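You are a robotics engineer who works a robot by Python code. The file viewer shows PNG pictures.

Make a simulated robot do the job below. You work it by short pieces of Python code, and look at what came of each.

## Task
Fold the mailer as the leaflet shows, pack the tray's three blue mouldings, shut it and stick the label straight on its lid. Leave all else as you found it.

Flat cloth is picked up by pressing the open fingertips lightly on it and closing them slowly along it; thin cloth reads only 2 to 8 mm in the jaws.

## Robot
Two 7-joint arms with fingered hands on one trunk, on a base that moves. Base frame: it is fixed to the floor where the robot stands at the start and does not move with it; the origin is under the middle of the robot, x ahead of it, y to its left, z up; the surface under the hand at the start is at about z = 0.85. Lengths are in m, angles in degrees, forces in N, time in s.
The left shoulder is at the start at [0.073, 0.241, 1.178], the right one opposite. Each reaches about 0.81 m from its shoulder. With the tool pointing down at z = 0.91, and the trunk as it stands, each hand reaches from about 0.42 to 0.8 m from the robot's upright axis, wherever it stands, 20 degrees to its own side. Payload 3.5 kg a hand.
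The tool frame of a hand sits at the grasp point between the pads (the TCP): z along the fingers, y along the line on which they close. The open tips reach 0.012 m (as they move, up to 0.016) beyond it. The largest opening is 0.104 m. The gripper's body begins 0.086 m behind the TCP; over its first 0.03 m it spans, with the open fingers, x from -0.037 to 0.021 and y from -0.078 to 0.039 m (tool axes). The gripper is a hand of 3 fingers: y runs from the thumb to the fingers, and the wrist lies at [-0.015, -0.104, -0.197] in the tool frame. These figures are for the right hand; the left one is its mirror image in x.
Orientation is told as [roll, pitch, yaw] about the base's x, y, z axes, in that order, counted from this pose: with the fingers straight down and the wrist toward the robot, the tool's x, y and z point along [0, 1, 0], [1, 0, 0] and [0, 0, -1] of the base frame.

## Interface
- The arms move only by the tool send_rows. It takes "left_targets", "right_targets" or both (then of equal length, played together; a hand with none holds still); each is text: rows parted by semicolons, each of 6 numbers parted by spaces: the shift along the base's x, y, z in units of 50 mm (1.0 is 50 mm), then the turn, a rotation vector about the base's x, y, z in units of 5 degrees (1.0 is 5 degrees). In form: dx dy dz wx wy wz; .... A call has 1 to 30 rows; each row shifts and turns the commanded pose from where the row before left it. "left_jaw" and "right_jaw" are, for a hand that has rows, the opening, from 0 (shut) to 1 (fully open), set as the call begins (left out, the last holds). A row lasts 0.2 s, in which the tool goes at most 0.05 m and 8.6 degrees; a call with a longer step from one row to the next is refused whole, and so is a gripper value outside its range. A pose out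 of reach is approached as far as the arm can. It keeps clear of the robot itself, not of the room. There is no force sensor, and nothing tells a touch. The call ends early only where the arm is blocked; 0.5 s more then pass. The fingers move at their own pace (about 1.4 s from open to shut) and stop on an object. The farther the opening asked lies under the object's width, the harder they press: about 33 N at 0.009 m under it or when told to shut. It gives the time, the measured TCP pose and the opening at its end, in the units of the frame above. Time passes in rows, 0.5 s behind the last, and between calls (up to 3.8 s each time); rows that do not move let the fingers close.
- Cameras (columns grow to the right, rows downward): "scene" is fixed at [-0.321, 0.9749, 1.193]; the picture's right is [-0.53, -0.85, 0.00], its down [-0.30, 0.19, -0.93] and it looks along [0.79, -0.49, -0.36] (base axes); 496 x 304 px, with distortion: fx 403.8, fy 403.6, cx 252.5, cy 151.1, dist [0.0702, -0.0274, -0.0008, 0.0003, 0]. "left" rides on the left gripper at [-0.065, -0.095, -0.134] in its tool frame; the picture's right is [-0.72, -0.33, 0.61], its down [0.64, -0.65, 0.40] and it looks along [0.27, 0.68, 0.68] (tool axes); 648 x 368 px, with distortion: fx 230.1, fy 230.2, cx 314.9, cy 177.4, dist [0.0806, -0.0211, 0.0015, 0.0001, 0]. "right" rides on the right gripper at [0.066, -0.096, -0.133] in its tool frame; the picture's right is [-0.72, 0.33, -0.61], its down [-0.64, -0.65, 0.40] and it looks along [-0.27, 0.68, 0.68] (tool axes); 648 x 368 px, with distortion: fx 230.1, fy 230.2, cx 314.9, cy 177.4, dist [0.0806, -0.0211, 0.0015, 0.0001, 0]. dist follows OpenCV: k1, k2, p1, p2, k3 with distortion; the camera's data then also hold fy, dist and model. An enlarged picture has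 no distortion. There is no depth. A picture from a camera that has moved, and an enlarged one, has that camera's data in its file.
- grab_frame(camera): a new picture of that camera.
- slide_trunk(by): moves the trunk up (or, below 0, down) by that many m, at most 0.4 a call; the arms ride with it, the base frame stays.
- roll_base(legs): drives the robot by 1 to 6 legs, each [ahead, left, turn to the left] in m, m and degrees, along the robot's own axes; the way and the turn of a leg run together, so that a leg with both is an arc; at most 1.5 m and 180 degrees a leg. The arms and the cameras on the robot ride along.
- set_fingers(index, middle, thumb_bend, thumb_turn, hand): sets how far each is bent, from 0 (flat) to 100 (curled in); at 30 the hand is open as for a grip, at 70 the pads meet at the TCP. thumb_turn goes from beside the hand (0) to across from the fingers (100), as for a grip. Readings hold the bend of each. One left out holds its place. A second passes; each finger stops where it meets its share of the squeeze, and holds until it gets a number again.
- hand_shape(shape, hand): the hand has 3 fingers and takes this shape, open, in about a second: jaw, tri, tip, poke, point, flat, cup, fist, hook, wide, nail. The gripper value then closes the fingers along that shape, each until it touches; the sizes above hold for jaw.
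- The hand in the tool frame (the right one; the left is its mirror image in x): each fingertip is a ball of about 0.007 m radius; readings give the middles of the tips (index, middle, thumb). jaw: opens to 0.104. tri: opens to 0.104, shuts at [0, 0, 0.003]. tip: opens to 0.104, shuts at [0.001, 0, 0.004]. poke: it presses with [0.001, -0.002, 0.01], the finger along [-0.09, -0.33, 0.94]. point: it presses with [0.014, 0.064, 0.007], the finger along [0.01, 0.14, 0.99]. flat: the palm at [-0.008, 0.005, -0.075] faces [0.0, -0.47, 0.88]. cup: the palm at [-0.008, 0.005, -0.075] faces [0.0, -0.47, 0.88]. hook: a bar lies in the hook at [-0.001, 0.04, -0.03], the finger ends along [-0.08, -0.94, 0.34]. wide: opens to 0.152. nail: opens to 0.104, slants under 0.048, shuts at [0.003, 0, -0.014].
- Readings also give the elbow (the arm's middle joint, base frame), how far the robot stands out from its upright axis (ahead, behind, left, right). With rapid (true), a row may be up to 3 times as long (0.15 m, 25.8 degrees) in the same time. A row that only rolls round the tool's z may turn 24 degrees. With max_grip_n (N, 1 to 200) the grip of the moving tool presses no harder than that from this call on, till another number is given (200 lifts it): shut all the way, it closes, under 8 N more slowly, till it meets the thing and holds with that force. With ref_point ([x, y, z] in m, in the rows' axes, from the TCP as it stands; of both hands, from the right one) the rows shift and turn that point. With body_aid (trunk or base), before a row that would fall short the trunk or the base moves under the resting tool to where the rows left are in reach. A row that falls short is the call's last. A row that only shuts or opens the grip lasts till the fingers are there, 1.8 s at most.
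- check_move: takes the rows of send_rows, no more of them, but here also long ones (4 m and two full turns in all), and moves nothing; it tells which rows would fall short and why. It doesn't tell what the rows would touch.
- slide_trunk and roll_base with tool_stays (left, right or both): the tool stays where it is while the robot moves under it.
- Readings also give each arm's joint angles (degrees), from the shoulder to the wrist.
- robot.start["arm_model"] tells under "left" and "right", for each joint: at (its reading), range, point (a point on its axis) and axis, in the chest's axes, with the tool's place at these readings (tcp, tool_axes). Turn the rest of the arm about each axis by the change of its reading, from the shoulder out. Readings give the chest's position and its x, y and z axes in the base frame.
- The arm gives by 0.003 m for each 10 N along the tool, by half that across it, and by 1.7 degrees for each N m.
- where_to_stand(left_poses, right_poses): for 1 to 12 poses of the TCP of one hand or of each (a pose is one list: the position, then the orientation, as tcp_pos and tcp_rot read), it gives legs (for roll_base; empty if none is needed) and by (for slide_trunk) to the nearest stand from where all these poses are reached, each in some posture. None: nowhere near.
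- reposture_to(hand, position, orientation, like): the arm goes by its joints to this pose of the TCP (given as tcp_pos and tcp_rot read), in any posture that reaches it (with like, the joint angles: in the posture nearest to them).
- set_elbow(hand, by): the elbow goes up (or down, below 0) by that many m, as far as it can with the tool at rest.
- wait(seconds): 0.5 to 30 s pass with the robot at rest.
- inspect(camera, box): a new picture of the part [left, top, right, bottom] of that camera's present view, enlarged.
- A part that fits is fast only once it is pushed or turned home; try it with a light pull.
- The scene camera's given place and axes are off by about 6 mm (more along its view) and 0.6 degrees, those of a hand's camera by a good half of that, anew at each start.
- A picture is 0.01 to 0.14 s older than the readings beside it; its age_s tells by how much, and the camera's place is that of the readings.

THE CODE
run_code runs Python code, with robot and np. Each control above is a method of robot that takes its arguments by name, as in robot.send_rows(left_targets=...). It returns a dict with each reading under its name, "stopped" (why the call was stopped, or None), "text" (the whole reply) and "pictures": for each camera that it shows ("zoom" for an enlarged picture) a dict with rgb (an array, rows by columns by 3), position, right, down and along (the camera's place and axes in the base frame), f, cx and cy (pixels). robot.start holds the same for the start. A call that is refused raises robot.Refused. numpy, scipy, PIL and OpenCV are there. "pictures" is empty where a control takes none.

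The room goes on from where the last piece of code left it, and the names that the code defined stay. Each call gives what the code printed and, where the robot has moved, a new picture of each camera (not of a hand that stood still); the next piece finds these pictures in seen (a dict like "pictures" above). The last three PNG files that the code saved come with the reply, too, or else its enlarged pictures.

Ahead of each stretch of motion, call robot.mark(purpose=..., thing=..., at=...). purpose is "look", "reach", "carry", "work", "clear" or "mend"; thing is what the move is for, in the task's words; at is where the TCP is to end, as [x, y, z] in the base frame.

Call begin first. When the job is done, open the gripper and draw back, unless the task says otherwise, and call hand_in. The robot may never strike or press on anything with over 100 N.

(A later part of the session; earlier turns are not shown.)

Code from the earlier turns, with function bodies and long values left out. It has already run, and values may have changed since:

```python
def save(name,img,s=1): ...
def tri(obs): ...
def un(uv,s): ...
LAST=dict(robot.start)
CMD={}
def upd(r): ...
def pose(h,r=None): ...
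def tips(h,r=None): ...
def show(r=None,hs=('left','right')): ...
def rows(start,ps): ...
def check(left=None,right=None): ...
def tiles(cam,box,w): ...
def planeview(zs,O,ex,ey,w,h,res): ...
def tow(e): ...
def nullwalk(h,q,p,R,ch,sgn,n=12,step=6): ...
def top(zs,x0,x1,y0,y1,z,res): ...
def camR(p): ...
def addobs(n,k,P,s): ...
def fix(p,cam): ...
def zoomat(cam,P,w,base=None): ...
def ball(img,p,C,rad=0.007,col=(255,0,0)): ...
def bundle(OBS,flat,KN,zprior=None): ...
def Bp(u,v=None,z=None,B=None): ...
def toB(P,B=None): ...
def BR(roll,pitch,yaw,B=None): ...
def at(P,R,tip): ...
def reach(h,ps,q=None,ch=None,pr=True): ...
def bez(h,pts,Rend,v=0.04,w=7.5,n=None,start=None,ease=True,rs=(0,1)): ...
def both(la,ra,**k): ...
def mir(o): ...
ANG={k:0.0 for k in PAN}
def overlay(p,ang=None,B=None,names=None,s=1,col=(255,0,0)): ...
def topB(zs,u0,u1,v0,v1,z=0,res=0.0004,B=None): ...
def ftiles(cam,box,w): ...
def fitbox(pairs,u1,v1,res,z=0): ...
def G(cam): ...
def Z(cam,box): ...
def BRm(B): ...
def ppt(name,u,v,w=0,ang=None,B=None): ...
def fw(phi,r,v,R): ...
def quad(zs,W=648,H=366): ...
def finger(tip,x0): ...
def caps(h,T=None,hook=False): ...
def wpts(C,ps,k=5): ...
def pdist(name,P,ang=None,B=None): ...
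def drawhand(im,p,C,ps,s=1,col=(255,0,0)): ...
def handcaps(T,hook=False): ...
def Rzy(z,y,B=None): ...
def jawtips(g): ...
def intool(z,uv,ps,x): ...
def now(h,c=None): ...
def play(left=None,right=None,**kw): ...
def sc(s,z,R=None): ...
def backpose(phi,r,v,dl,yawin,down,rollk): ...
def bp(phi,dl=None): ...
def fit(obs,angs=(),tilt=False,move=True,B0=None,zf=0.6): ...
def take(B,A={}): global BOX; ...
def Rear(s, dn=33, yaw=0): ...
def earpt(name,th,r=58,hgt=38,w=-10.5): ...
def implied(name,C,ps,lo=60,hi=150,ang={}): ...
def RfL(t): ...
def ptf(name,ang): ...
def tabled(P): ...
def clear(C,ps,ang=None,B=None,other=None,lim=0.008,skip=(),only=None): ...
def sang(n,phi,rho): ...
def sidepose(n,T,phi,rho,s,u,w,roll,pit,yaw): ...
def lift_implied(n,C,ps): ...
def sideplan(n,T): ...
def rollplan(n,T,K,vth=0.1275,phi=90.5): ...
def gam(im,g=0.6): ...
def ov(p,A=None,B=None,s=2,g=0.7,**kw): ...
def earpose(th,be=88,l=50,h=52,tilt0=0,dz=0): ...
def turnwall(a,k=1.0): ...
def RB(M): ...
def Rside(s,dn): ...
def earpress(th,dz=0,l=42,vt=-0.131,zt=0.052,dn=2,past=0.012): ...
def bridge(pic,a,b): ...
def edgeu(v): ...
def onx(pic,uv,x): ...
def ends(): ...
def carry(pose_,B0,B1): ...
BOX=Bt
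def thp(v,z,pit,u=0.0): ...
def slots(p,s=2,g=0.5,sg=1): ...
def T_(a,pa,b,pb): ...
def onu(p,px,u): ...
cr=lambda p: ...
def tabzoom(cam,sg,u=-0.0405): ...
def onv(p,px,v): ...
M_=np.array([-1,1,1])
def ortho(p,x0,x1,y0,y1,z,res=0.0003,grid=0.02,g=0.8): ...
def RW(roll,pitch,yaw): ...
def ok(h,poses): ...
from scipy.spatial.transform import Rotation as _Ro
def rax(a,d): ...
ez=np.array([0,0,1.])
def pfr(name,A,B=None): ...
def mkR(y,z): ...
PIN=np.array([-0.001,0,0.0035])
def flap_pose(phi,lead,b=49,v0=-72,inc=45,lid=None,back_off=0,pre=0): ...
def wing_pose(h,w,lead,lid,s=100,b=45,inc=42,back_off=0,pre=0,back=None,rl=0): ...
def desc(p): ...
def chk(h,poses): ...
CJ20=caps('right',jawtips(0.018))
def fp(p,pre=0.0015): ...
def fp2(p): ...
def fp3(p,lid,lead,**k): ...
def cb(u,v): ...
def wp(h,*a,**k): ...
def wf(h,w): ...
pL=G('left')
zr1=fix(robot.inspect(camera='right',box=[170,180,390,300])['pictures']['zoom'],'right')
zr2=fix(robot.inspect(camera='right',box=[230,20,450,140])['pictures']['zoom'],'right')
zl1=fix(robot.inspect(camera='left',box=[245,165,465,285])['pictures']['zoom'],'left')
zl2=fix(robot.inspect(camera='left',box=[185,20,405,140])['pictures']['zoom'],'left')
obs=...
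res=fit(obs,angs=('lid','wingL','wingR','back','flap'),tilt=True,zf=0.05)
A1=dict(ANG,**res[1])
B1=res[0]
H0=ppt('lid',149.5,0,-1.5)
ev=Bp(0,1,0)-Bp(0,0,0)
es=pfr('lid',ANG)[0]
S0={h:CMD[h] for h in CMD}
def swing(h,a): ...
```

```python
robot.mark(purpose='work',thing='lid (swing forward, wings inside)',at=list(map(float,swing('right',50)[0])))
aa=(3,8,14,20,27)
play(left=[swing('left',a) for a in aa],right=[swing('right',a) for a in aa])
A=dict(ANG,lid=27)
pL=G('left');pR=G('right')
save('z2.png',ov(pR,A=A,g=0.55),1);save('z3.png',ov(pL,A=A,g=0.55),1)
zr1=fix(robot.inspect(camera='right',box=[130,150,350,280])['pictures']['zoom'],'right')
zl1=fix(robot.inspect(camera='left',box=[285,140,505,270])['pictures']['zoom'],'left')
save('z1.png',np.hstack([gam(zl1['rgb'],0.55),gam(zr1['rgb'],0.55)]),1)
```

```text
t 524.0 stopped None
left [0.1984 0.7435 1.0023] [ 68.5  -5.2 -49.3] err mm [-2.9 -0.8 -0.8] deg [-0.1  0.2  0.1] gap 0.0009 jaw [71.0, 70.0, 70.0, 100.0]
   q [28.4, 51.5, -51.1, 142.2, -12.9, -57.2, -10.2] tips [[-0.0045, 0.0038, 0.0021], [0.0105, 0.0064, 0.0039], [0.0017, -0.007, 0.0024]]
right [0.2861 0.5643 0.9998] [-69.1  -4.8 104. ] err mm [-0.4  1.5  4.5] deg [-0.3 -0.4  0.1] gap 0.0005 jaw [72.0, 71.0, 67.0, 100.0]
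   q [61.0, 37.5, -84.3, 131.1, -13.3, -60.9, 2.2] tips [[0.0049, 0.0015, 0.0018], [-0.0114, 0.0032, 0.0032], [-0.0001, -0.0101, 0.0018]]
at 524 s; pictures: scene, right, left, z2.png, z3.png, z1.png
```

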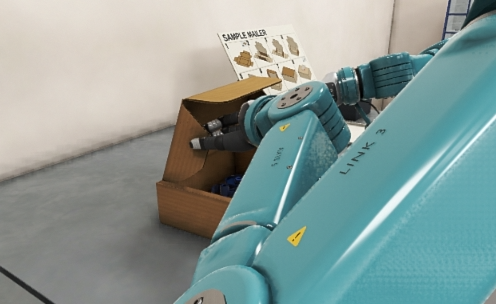

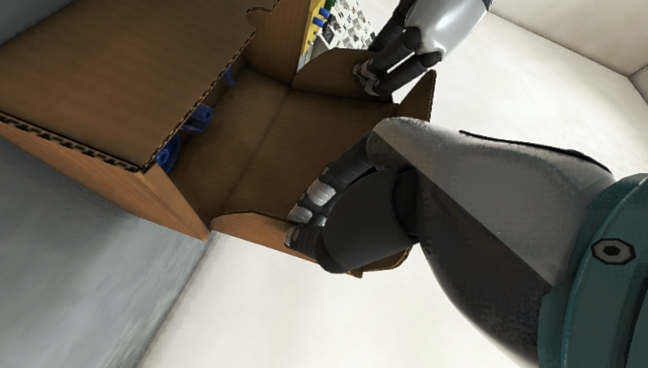

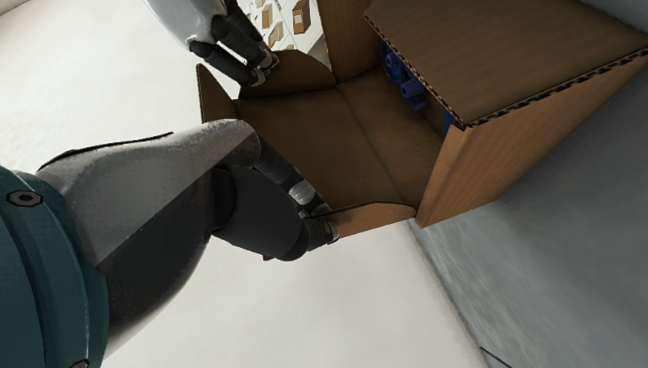

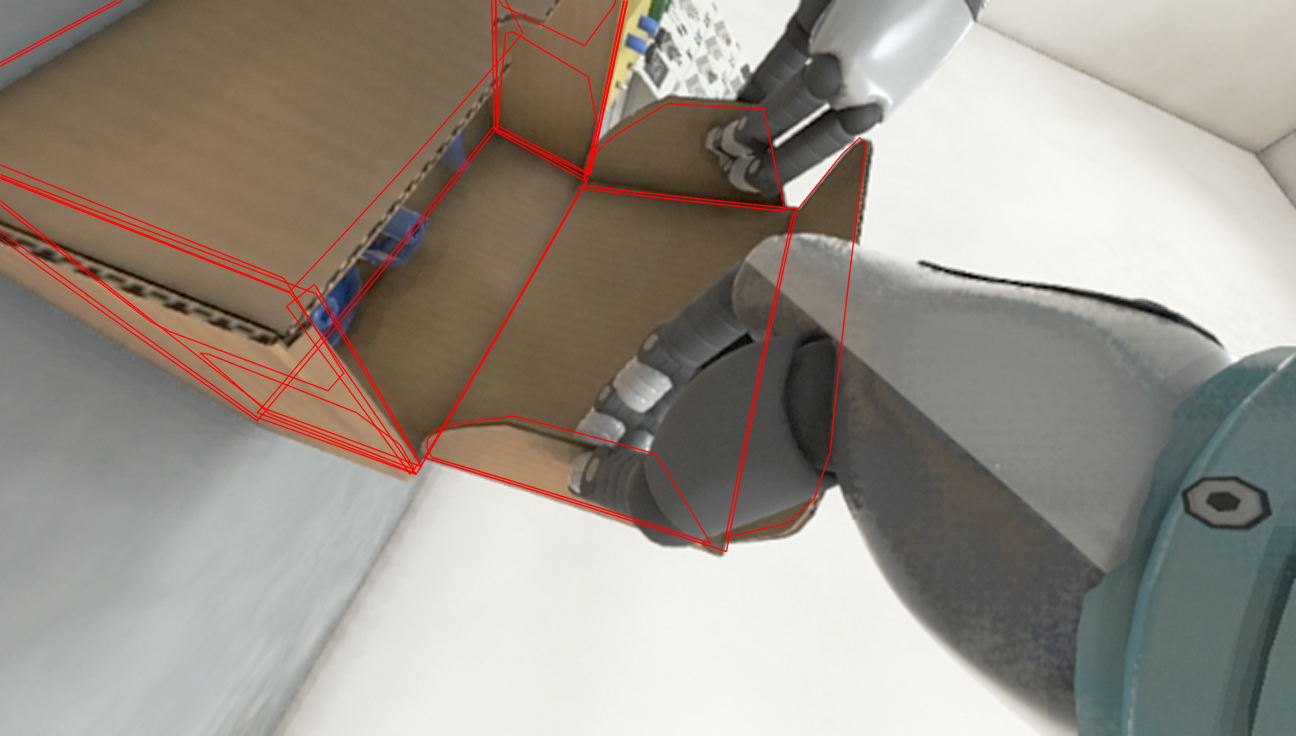

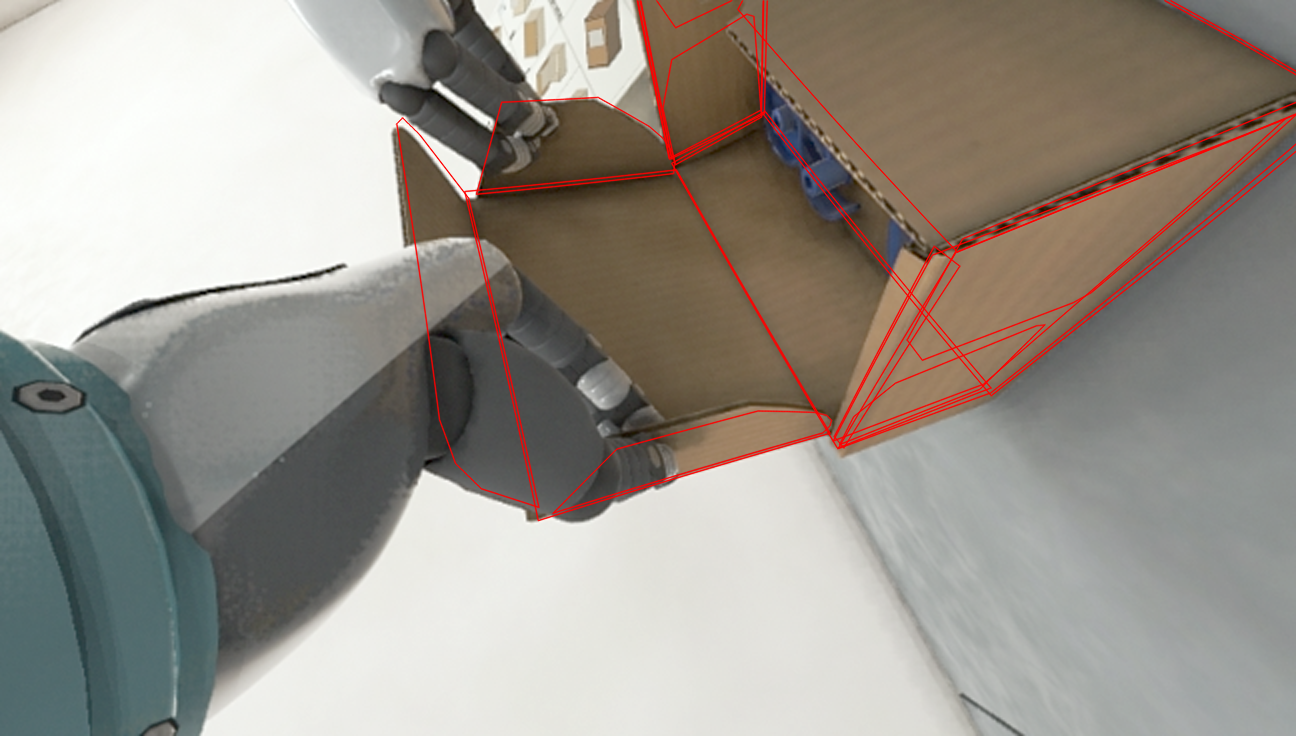

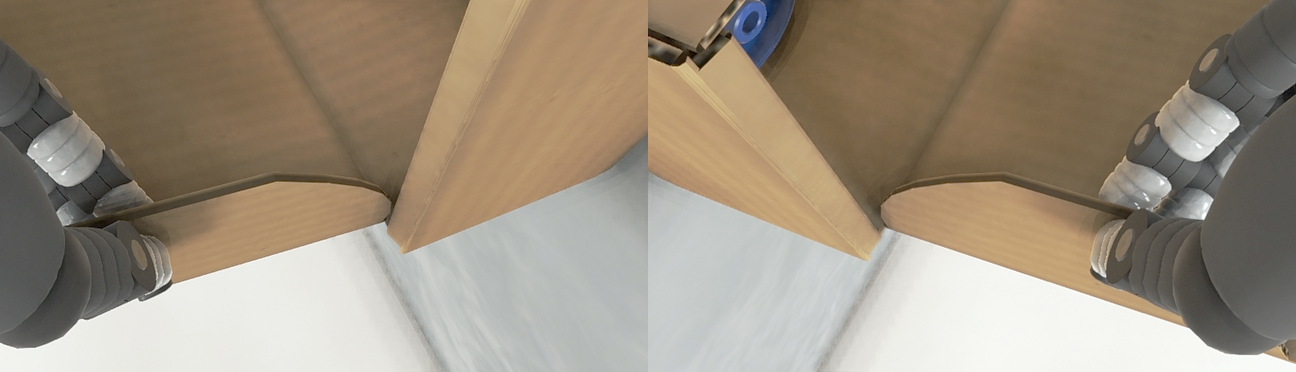

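```python
aa=(33,39,44,48,50)
Lp=[swing('left',a) for a in aa];Rp=[swing('right',a) for a in aa]
s1,s2=ok('left',Lp),ok('right',Rp);print(s1,s2)
if s1.startswith('every') and s2.startswith('every'):
    play(left=Lp,right=Rp)
    A=dict(ANG,lid=50)
    pL=G('left');pR=G('right');pS=G('scene')
    save('z1.png',ov(pS,A=A,g=0.7),1);save('z2.png',ov(pR,A=A,g=0.55),1);save('z3.png',ov(pL,A=A,g=0.55),1)
```

```text
every row is in reach every row is in reach
t 525.6 stopped None
left [0.1776 0.7333 0.9645] [ 91.4 -10.1 -51.8] err mm [-2.  -0.1 -0.3] deg [0.1 0.1 0.7] gap 0.0008 jaw [71.0, 70.0, 70.0, 100.0]
   q [6.3, 45.6, -50.4, 128.5, -74.6, -40.9, 15.8] tips [[-0.0064, 0.0045, 0.0028], [0.0097, 0.0081, 0.004], [-0.0004, -0.0072, 0.002]]
right [0.2689 0.5541 0.9581] [-92.   -9.1 106.8] err mm [1.  0.6 2.5] deg [-0.4 -0.6 -0.2] gap 0.0004 jaw [72.0, 71.0, 67.0, 100.0]
   q [43.5, 36.7, -89.5, 118.7, -66.2, -54.7, 19.0] tips [[0.0049, 0.0015, 0.0018], [-0.0114, 0.0032, 0.0032], [-0.0001, -0.0101, 0.0018]]
at 526 s; pictures: scene, right, left, z1.png, z2.png, z3.png
```

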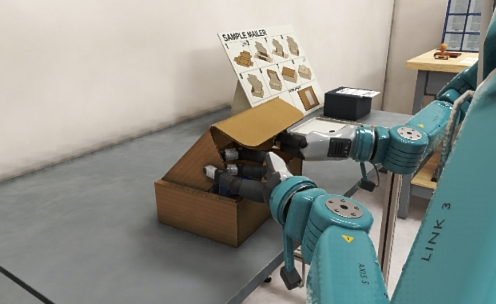

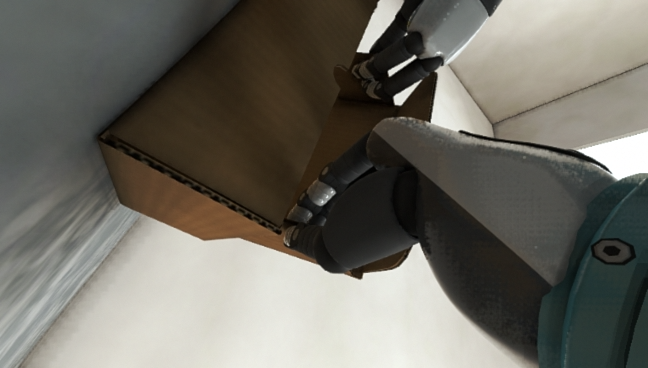

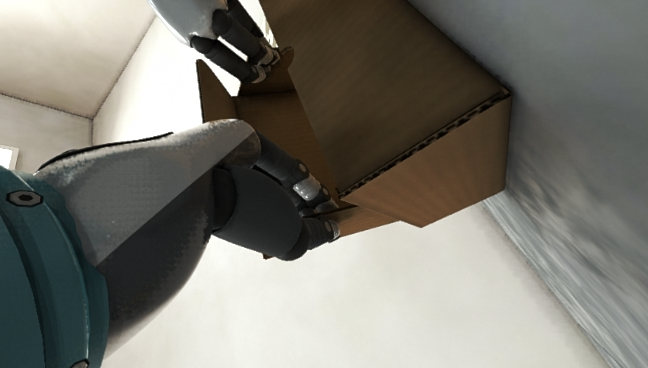

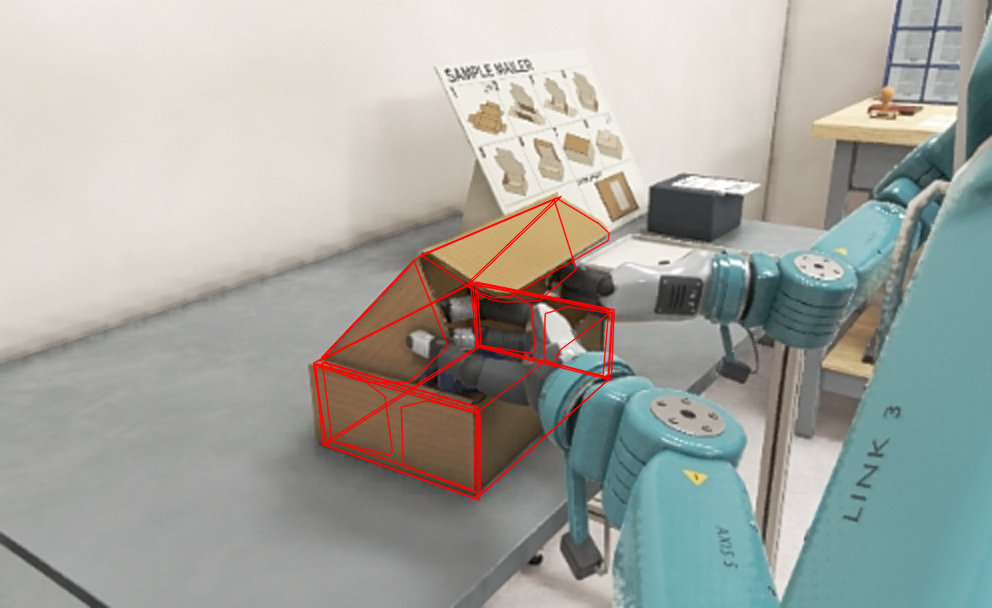

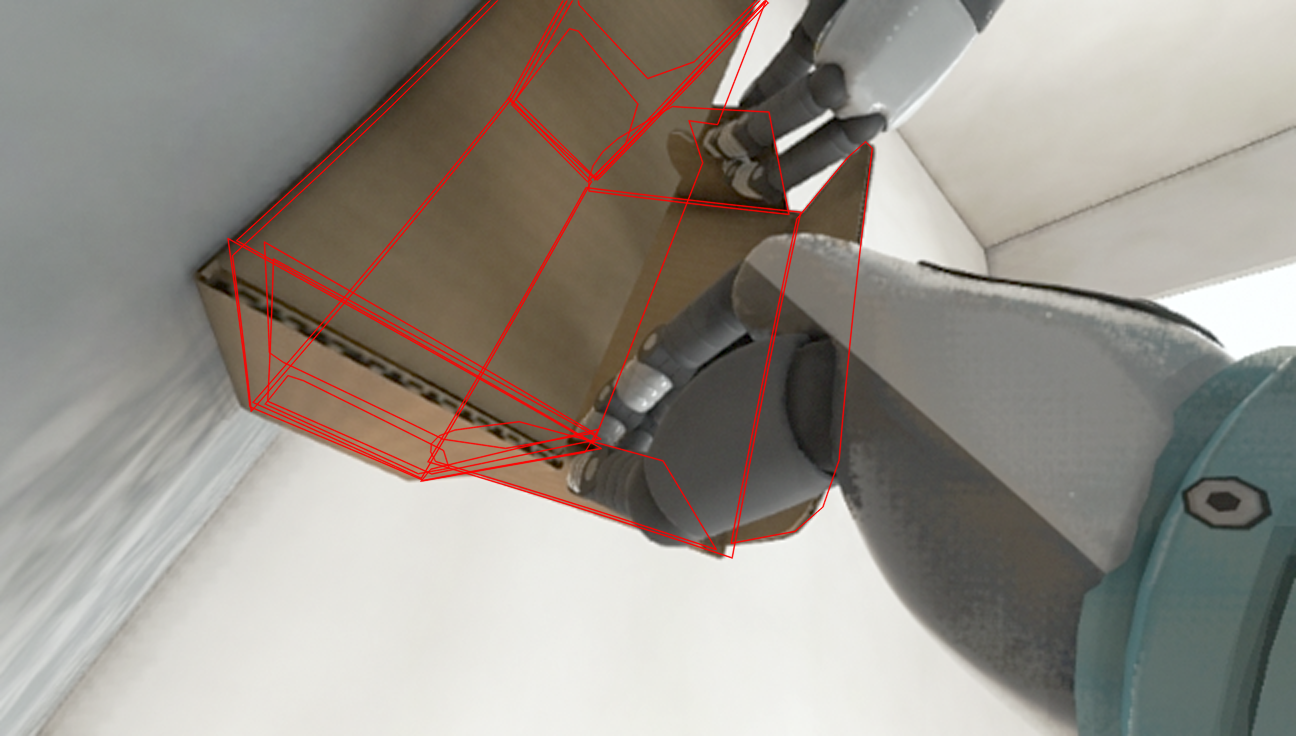

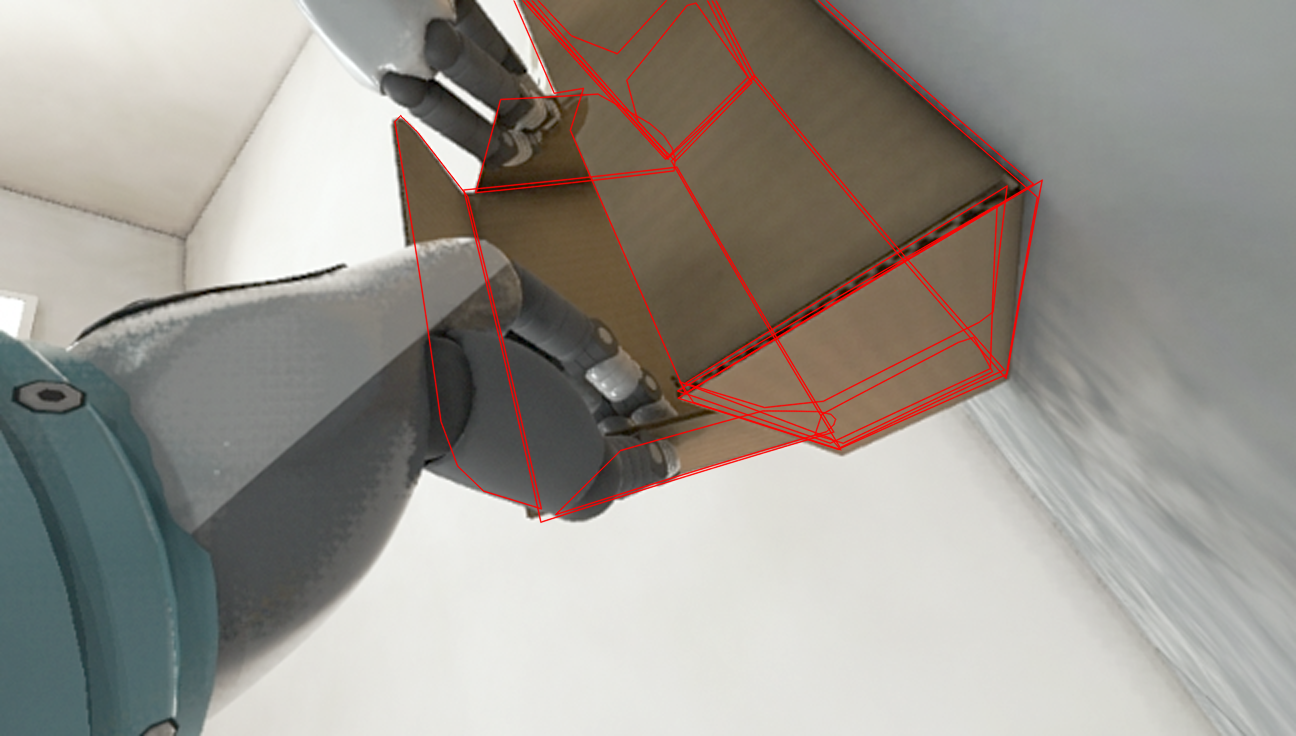

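```python
r=robot.wait(seconds=25);upd(r);show(r)
zs=fix(robot.inspect(camera='scene',box=[140,85,330,260])['pictures']['zoom'],'scene')
pL=G('left');pR=G('right')
save('z1.png',gam(zs['rgb'],0.55),2);save('z2.png',gam(pR['rgb'],0.45),2);save('z3.png',gam(pL['rgb'],0.45),2)
```

```text
t 550.6 stopped None
left [0.1791 0.7342 0.9635] [ 91.2 -10.1 -51.9] err mm [-0.5  0.8 -1.3] deg [-0.   0.2  0.6] gap 0.0009 jaw [71.0, 70.0, 70.0, 100.0]
   q [6.3, 45.5, -50.5, 128.5, -74.4, -40.9, 15.6] tips [[-0.0016, 0.0044, 0.0024], [0.0119, 0.0066, 0.0042], [0.0011, -0.0073, 0.0031]]
right [0.2694 0.5542 0.9584] [-91.9  -9.2 106.6] err mm [1.5 0.7 2.8] deg [-0.4 -0.5 -0.3] gap 0.0009 jaw [72.0, 71.0, 67.0, 100.0]
   q [43.6, 36.7, -89.5, 118.7, -66.1, -54.7, 19.0] tips [[0.0049, 0.0015, 0.0018], [-0.0091, 0.003, 0.0032], [-0.0001, -0.0101, 0.0018]]
at 551 s; pictures: scene, z1.png, z2.png, z3.png
```

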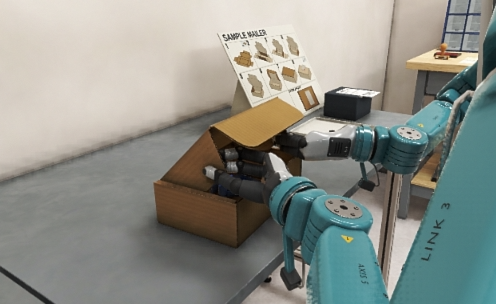

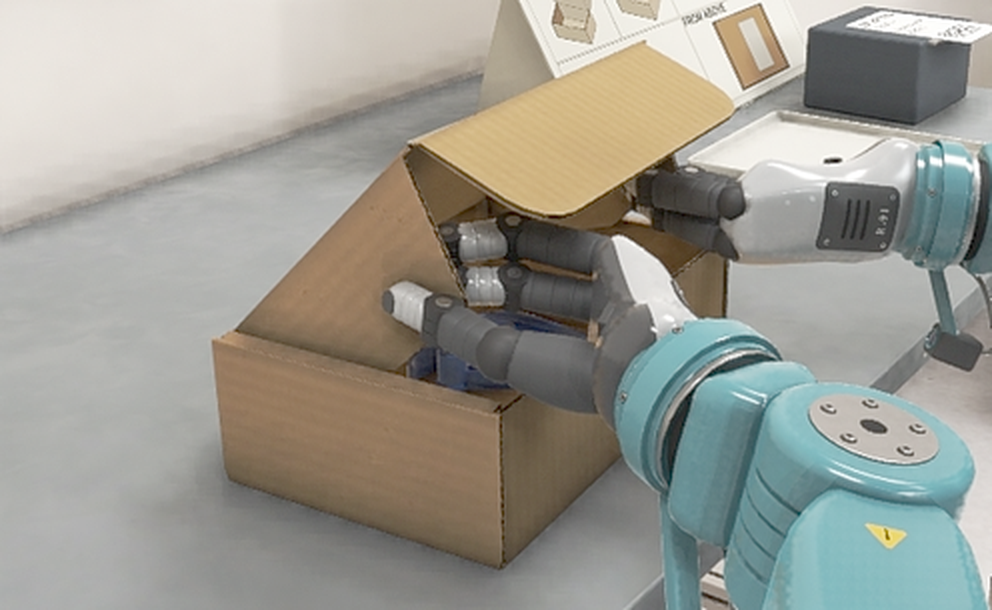

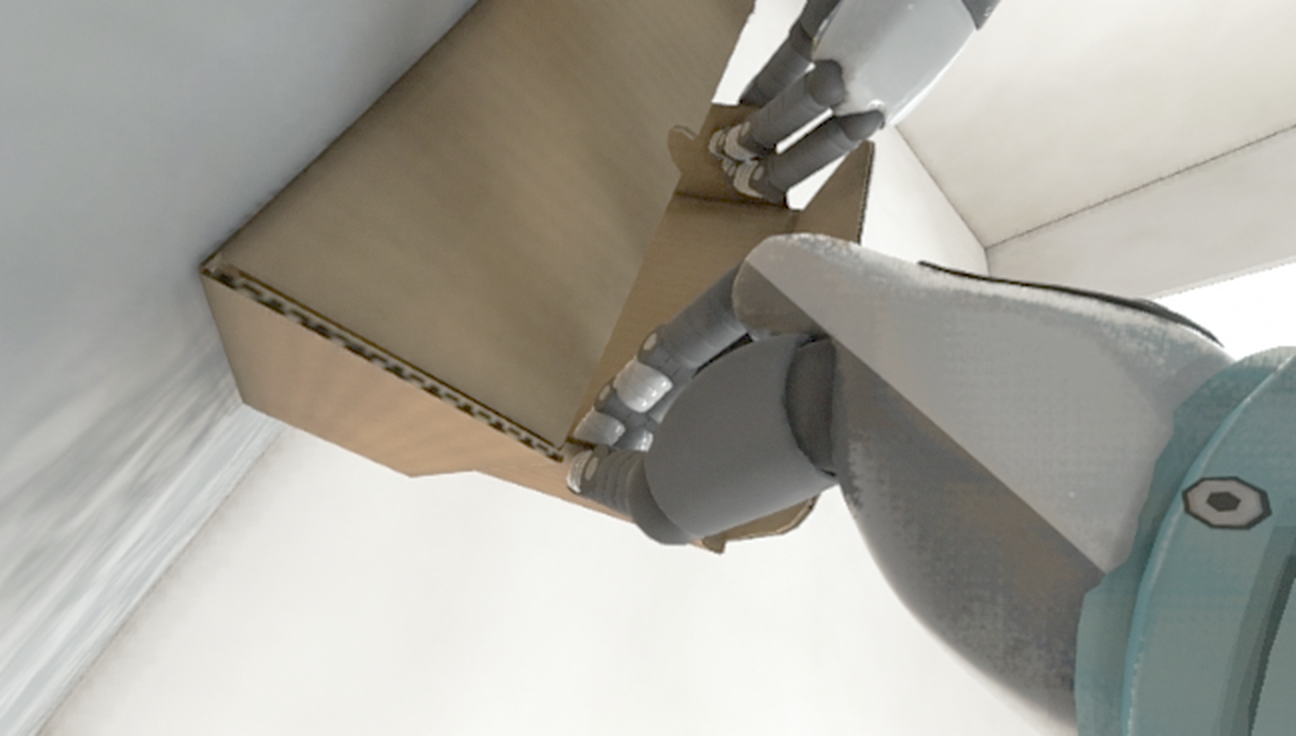

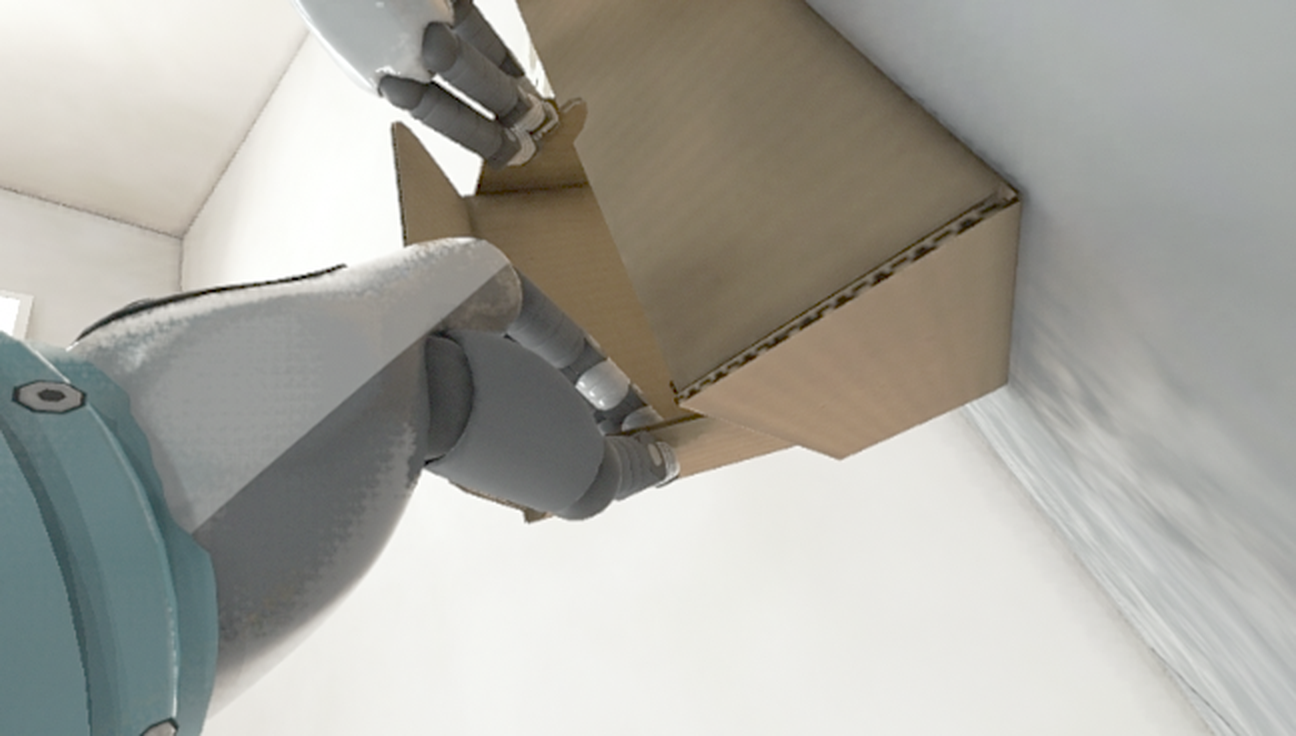

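```python
obs=[(zs,un((227,478),2),*cb(78,121)),(zs,un((502,568),2),*cb(-78,121)),(zs,un((499,413),2),'outL',(-78,192,-3)),(zs,un((213,340),2),'outL',(78,192,-3)),
(zs,un((406,145),2),'lid',(298.7,107.5,-2)),(zs,un((645,42),2),'lid',(298.7,-107.5,-2)),(zs,un((470,307),2),'wingL',(270,170.7,-1.5)),(zs,un((575,212),2),'flap',(366,78,-1.5)),
(pR,un((201,270),2),*cb(-78,-121)),(pR,un((244,403),2),*cb(78,-121)),(pR,un((411,477),2),'outR',(78,-192,-3)),(pR,un((561,461),2),'outR',(-78,-192,-3)),(pR,un((722,553),2),'lid',(298.7,-107.5,-2)),(pR,un((870,143),2),'flap',(364,92,0)),
(pL,un((1020,197),2),*cb(-78,121)),(pL,un((1008,384),2),*cb(78,121)),(pL,un((841,459),2),'outL',(78,192,-3)),(pL,un((680,405),2),'outL',(-78,192,-3)),(pL,un((529,522),2),'lid',(298.7,107.5,-2)),(pL,un((396,123),2),'flap',(364,-92,0))]
ANG.update(lid=46,back=88,wingL=90,wingR=92)
res=fit(obs,angs=('lid','back','flap'))
print(toB(res[0]['C']))
take(*res); BOX['C'][2]=0.853; BOX.pop('pi',None); BOX.pop('ro',None)
eu=Bp(1,0,0)-Bp(0,0,0); ev=Bp(0,1,0)-Bp(0,0,0)
print(ANG)
for h in ('right','left'): print(h,desc(pose(h)),np.round(toB(BOX['C']+pose(h)[1][:,2]),2),np.round([toB(t) for t in tips(h)],4).tolist())
print(toB(ppt('flap',366,0,-3)),toB(ppt('lid',298.7,0,-3)),toB(ppt('front',-148.5,50,0)),edgeu(0),edgeu(-0.1))
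```

```text
res [2.  2.9 2.4 0.6 0.2 1.2 3.2 0.9 2.6 4.1 3.8 3.5 2.5 2.3 3.6 2.9 0.8 0.8 1.6 4.3]
C [0.2518 0.6552 0.8532] th 28.2 pi 0.0 ro 0.0 {'lid': 45.6, 'back': 89.3, 'flap': 67.9}
[0.0063 0.0001 0.0002]
{'base': 0.0, 'front': 89, 'back': 89.29171484019217, 'lid': 45.63700508368206, 'flap': 67.89064015044143, 'feL': 90, 'beL': 90, 'outL': 90.5, 'brL': 80, 'inL': 100, 'wingL': 90, 'feR': 90, 'beR': 90, 'outR': 90.5, 'brR': 80, 'inR': 100, 'wingR': 92}
right [-32. -97. 105.] wrist [-246. -157.   82.] [ 0.98 -0.21  0.03] [[-0.0299, -0.0955, 0.1009], [-0.0292, -0.0965, 0.115], [-0.0326, -0.1075, 0.1039]]
left [-27. 104. 111.] wrist [-238.  170.   88.] [0.98 0.17 0.02] [[-0.0235, 0.0998, 0.1097], [-0.022, 0.1003, 0.1235], [-0.0249, 0.1118, 0.1104]]
[-0.0906  0.      0.1524] [-0.0269  0.      0.1782] [-0.0763  0.05    0.0705] -0.14318108301570626 -0.1527170825362224
at 551 s; pictures: none, as the robot has not moved
```

```python
GR=0.050;GL=0.080
TR=jawtips(GR);TLf=jawtips(GL)*M_
CRg=caps('right',TR);CLg=caps('left',TLf)
midR=(TR[0]+TR[2])/2; midL=(TLf[0]+TLf[2])/2
def Rpush(pitch):
    z=np.cos(np.radians(pitch))*eu-np.sin(np.radians(pitch))*ez
    R=mkR(ev,z); d=TR[0]-TR[2]
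    return R@rax([0,0,1],np.degrees(np.arctan2(d[0],d[1])))
def Rtop():
    R=mkR(-ev,-ez); d=TLf[0]-TLf[2]
    return R@rax([0,0,1],np.degrees(np.arctan2(d[0],d[1])))
print(np.round([toB(BOX['C']+Rpush(10)@t) for t in TR],4),np.round([toB(BOX['C']+Rtop()@t) for t in TLf],4))
def rp(l,f,b,pitch,gap=0,v=0):
    A=dict(ANG,lid=l,flap=f); P=ppt('flap',298.7+b,v,-3-7.3-gap,A); R=Rpush(pitch); return (P-R@midR,R)
def lp(l,s,gap=0,v=0):
    A=dict(ANG,lid=l); P=ppt('lid',149.5+s,v,-3-7.3-gap,A); R=Rtop(); return (P-R@midL,R)
sched=[(45.6,68,53,28),(49,76,52,24),(52.5,85,51,20),(55.5,94,50,16),(58,101,49.5,13),(60.5,106,49,11),(63.5,106,48.5,10),(66.5,105,48,10)]
for l,f,b,pi_ in sched:
    A=dict(ANG,lid=l,flap=f);p=rp(l,f,b,pi_);q=lp(l,70-7.3*np.radians(l-45.6))
    print(l,f,'tip',np.round(toB(ppt('flap',366,0,-3,A))*1000,1)[[0,2]],'R',desc(p),{k:v for k,v in clear(CRg,p,A,BOX,lim=0.01).items() if 'flap' not in k},'L',desc(q))
c=CMD['right']
o1=[c,(c[0]-0.012*eu-0.001*ev,c[1]),(c[0]-0.036*eu-0.006*ev+[0,0,0.002],c[1])]
tgt=rp(45.6,68,53,28,gap=12)
gA=bez('right',[Bp(-0.125,-0.095,0.112),Bp(-0.135,-0.05,0.17),Bp(-0.10,0,0.20),tgt[0]],tgt[1],start=o1[-1],n=10)
for p in o1: print(desc(p),clear(CJ20,p,ANG,BOX,lim=0.01))
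for p in gA: print(desc(p),clear(CRg,p,ANG,BOX,lim=0.012),clear(CRg,p,ANG,BOX,other=(caps('left'),pose('left')),lim=0.02,only=()))
print(ok('right',o1+gA+[rp(*s) for s in sched]))
```

```text
[[ 0.003   0.0334 -0.0036]
 [ 0.0068  0.0323  0.013 ]
 [ 0.0024 -0.0329 -0.0035]] [[-0.003  -0.0483 -0.0036]
 [ 0.014  -0.0476 -0.0044]
 [-0.003   0.0479 -0.003 ]]
45.6 68 tip [-90.5 152.4] R [-82.  -0. 169.] wrist [-260. -104.  253.] {} L [ 37.   0. 131.] wrist [ 31. 104. 328.]
49 76 tip [-90.4 134.1] R [-84.  -0. 153.] wrist [-267. -104.  224.] {} L [ 34.   0. 128.] wrist [ 28. 104. 325.]
52.5 85 tip [-87.  115.8] R [-83.  -0. 137.] wrist [-272. -104.  195.] {} L [ 32.   0. 124.] wrist [ 25. 104. 321.]
55.5 94 tip [-80.7 100.7] R [-80.  -0. 123.] wrist [-272. -104.  168.] {} L [ 29.   0. 122.] wrist [ 23. 104. 319.]
58 101 tip [-74.4  90.1] R [-77.  -0. 113.] wrist [-271. -104.  148.] {} L [ 28.   0. 119.] wrist [ 21. 104. 316.]
60.5 106 tip [-69.5  81.7] R [-75.  -0. 105.] wrist [-270. -104.  133.] {} L [ 26.   0. 117.] wrist [ 19. 104. 314.]
63.5 106 tip [-69.8  74. ] R [-76.  -0.  97.] wrist [-272. -104.  122.] {} L [ 24.   0. 114.] wrist [ 18. 104. 311.]
66.5 105 tip [-70.9  66.5] R [-78.  -0.  90.] wrist [-273. -104.  115.] {'index3-front': 8.9, 'thumb3-front': 8.5} L [ 23.   0. 110.] wrist [ 16. 104. 307.]
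[-34. -97. 103.] wrist [-247. -158.   80.] {'thumb2-wingR': 3.8, 'thumb3-wingR': -0.5}
[-46. -98. 103.] wrist [-259. -159.   80.] {'thumb3-wingR': 1.8}
[ -70. -103.  105.] wrist [-283. -164.   82.] {}
[ -83. -100.  108.] wrist [-296. -164.   92.] {} {'middle1-flap': 19.2, 'middle2-flap': 13.9, 'middle3-flap': 17.3}
[-97. -94. 115.] wrist [-309. -161.  109.] {'middle2-flap': 8.7, 'middle3-flap': 10.4} {'middle2-flap': 8.7, 'middle3-flap': 10.4}
[-109.  -82.  127.] wrist [-320. -155.  134.] {'middle2-flap': 10.1, 'middle3-flap': 4.4} {'index3-flap': 19.3, 'middle2-flap': 10.1, 'middle3-flap': 4.4}
[-116.  -67.  143.] wrist [-324. -145.  162.] {'middle3-flap': 8.1} {'index3-flap': 13.7, 'middle2-flap': 16.9, 'middle3-flap': 8.1}
[-117.  -49.  160.] wrist [-321. -132.  192.] {} {'index3-flap': 12.9, 'middle3-flap': 18.3, 'thumb3-flap': 19.6}
[-112.  -31.  173.] wrist [-311. -120.  220.] {} {'index3-flap': 16.8}
[-105.  -16.  182.] wrist [-298. -110.  241.] {} {}
[-97.  -6. 186.] wrist [-284. -104.  255.] {} {}
[-90.  -1. 184.] wrist [-273. -103.  262.] {} {'index3-flap': 16.8, 'thumb3-flap': 17.0}
[-86.  -0. 180.] wrist [-265. -104.  264.] {'index3-flap': 11.7, 'thumb3-flap': 11.7} {'index2-flap': 18.7, 'index3-flap': 11.7, 'thumb3-flap': 11.7}
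right hand would fall short: row 7, 8, 9, 10 (row 7: the arm would meet the robot's body; short by 0.008 m and 1.0 degrees; another posture of the arm reaches the last po
at 551 s; pictures: scene
```

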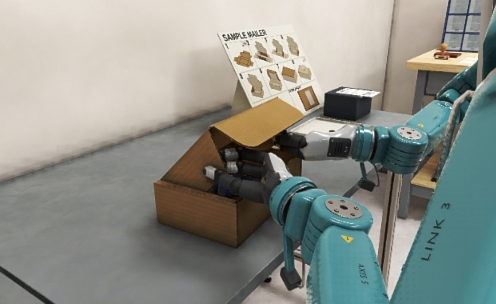

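```python
o1=[c,(c[0]-0.012*eu-0.001*ev,c[1]),(c[0]-0.036*eu-0.008*ev+[0,0,0.002],c[1])]
tgt=rp(45.6,68,53,28,gap=12)
gA=bez('right',[Bp(-0.085,-0.17,0.105),Bp(-0.075,-0.20,0.20),Bp(-0.08,-0.07,0.215),tgt[0]],tgt[1],start=o1[-1],n=12)
CR18=caps('right',jawtips(0.03))
for p in gA: print(desc(p),clear(CRg,p,ANG,BOX,lim=0.012))
print(ok('right',o1+gA+[rp(*s) for s in sched]))
print(clear(CRg,tgt,ANG,BOX,other=(caps('left'),pose('left')),lim=0.05))
```

```text
[ -73. -118.  106.] wrist [-286. -181.   89.] {}
[ -75. -133.  112.] wrist [-288. -199.  103.] {'middle1-flap': 10.6, 'middle2-flap': 8.7, 'index3-wingR': 6.8, 'middle3-wingR': 10.8}
[ -77. -146.  123.] wrist [-289. -216.  123.] {'middle1-flap': 7.7, 'middle2-flap': 1.7, 'middle3-flap': 7.3}
[ -78. -153.  138.] wrist [-288. -228.  149.] {'index2-flap': 7.4, 'index3-flap': 11.7, 'middle1-flap': 11.2, 'middle2-flap': 2.5, 'middle3-flap': 4.5}
[ -79. -152.  156.] wrist [-286. -231.  178.] {'index2-flap': 0.7, 'index3-flap': 2.6, 'middle2-flap': 8.3, 'middle3-flap': 10.2}
[ -79. -142.  173.] wrist [-283. -225.  206.] {'index2-flap': 6.7, 'index3-flap': 4.1}
[ -80. -121.  186.] wrist [-280. -209.  230.] {}
[-81. -94. 194.] wrist [-276. -186.  248.] {}
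[-82. -65. 195.] wrist [-272. -161.  259.] {}
[-83. -38. 192.] wrist [-269. -137.  265.] {}
[-85. -15. 186.] wrist [-267. -117.  266.] {}
[-86.  -0. 180.] wrist [-265. -104.  264.] {'index3-flap': 11.7, 'thumb3-flap': 11.7}
right hand would fall short: row 9, 10, 11 (row 9: joint 4 at its end (1 is at the shoulder); short by 0.014 m and 2.0 degrees; another posture of the arm reaches the las
{'index3-lid': 48.2, 'middle3-lid': 41.6, 'thumb3-lid': 48.3, 'index1-flap': 40.7, 'index2-flap': 18.7, 'index3-flap': 11.7, 'middle2-flap': 30.0, 'middle3-flap': 21.8, 'thumb2-flap': 25.6, 'thumb3-flap': 11.7, 'index1-other': 40.6, 'index2-other': 30.5, 'index3-other': 32.4, 'middle2-other': 46.5, 'middle3-other': 46.3}
at 551 s; pictures: scene
```

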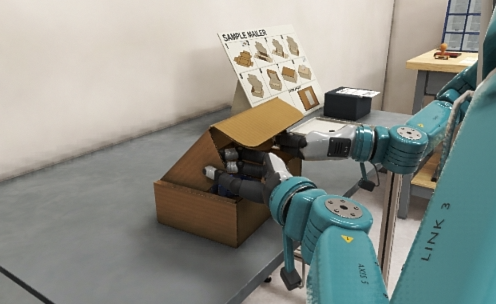

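```python
from scipy.interpolate import CubicSpline as _CS
from scipy.spatial.transform import RotationSpline as _RS
def thru(start,way,v=0.036,w=7.0,n=None,ease=True):
    ps=[start]+way
    d=[max(np.linalg.norm(b[0]-a[0])/v,np.degrees(_Ro.from_matrix(b[1]@a[1].T).magnitude())/w,0.3) for a,b in zip(ps[:-1],ps[1:])]
    t=np.r_[0,np.cumsum(d)]
    cs=_CS(t,[p[0] for p in ps],bc_type='natural'); rs=_RS(t,_Ro.from_matrix([p[1] for p in ps]))
    if n is None: n=int(np.ceil(t[-1]*(1.12 if ease else 1)))
    x=np.linspace(0,1,n+1)[1:]
    if ease: x=0.72*x+0.28*(3*x*x-2*x**3)
    return [(cs(k*t[-1]),rs(k*t[-1]).as_matrix()) for k in x]
GR=0.030;TR=jawtips(GR);CRg=caps('right',TR);midR=(TR[0]+TR[2])/2
def Rpush(pitch,yaw=0):
    z=np.cos(np.radians(pitch))*eu-np.sin(np.radians(pitch))*ez
    R=mkR(ev,z); d=TR[0]-TR[2]
    return rax(ez,yaw)@R@rax([0,0,1],np.degrees(np.arctan2(d[0],d[1])))
tgt=rp(45.6,68,53,30,gap=10)
way=[(c[0]-0.036*eu-0.010*ev+[0,0,0.002],c[1]),(Bp(-0.083,-0.148,0.118),Rpush(6,2)),(Bp(-0.080,-0.158,0.160),Rpush(18,17)),(Bp(-0.080,-0.115,0.192),Rpush(28,17)),(Bp(-0.083,-0.04,0.192),Rpush(31,5)),tgt]
gA=thru(c,way)
for p in gA: print(desc(p),clear(CRg,p,ANG,BOX,lim=0.012))
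print(ok('right',[c]+gA+[rp(*s) for s in sched]))
for l,f,b,pi_ in sched[-2:]:
    print(clear(CRg,rp(l,f,b,pi_),dict(ANG,lid=l,flap=f),BOX,lim=0.012))
```

```text
[ -58. -103.  104.] wrist [-272. -163.   80.] {}
[ -77. -112.  106.] wrist [-290. -177.   85.] {}
[ -85. -127.  110.] wrist [-292. -208.   99.] {}
[ -84. -144.  116.] wrist [-281. -248.  120.] {}
[ -81. -159.  125.] wrist [-264. -285.  142.] {}
[ -80. -166.  138.] wrist [-249. -309.  167.] {}
[ -80. -161.  156.] wrist [-235. -314.  201.] {}
[ -80. -139.  178.] wrist [-225. -295.  244.] {}
[ -80. -108.  194.] wrist [-223. -258.  278.] {}
[-81. -77. 198.] wrist [-233. -213.  288.] {}
[-83. -48. 194.] wrist [-246. -169.  284.] {}
[-84. -22. 186.] wrist [-256. -133.  275.] {}
[-85.  -0. 178.] wrist [-263. -104.  265.] {'index3-flap': 9.7, 'thumb3-flap': 9.7}
every row is in reach
{'index2-flap': 8.0, 'index3-flap': -0.3, 'middle2-flap': 8.0, 'middle3-flap': -0.7, 'thumb3-flap': -0.2}
{'index2-front': 10.1, 'index3-front': 8.9, 'thumb3-front': 8.5, 'index2-flap': 8.0, 'index3-flap': -0.3, 'middle2-flap': 7.3, 'middle3-flap': -1.3, 'thumb3-flap': -0.2}
at 551 s; pictures: scene
```

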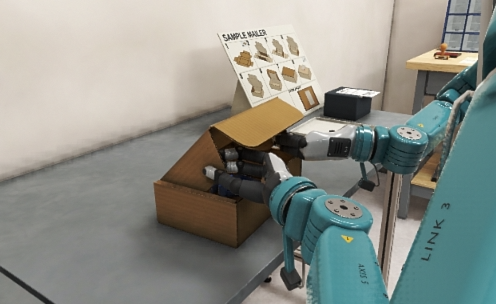

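```python
robot.mark(purpose='reach',thing="the lid's front flap (to tuck it)",at=list(map(float,tgt[0])))
gA=thru(c,way,n=15)
play(right=[c]+gA,right_jaw=0.28)
zs=fix(robot.inspect(camera='scene',box=[140,75,330,260])['pictures']['zoom'],'scene')
pL=G('left');pR=G('right')
save('z1.png',ov(zs,g=0.6),1);save('z2.png',ov(pR,g=0.5),1)
show(LAST,('left',))
```

```text
t 555.4 stopped None
right [0.1758 0.6155 1.0336] [-60.2  -6.  114.6] err mm [-0.9  1.   2.5] deg [-0.2 -0.5  0. ] gap 0.0296 jaw [59.0, 59.0, 58.0, 100.0]
   q [100.9, 19.0, -112.5, 138.7, 1.5, -70.9, 35.3] tips [[0.0055, 0.0206, 0.004], [-0.0114, 0.021, 0.0039], [0.0005, -0.0234, 0.0026]]
t 555.4 stopped None
left [0.1806 0.7333 0.9643] [ 91.2 -10.1 -51.9] err mm [ 1.  -0.1 -0.5] deg [-0.   0.2  0.6] gap 0.0 jaw [71.0, 70.0, 70.0, 100.0]
   q [6.3, 45.5, -50.4, 128.5, -74.3, -40.9, 15.6] tips [[-0.0038, 0.0043, 0.003], [0.0113, 0.0073, 0.0042], [0.0001, -0.0066, 0.0023]]
at 555 s; pictures: scene, right, z1.png, z2.png
```

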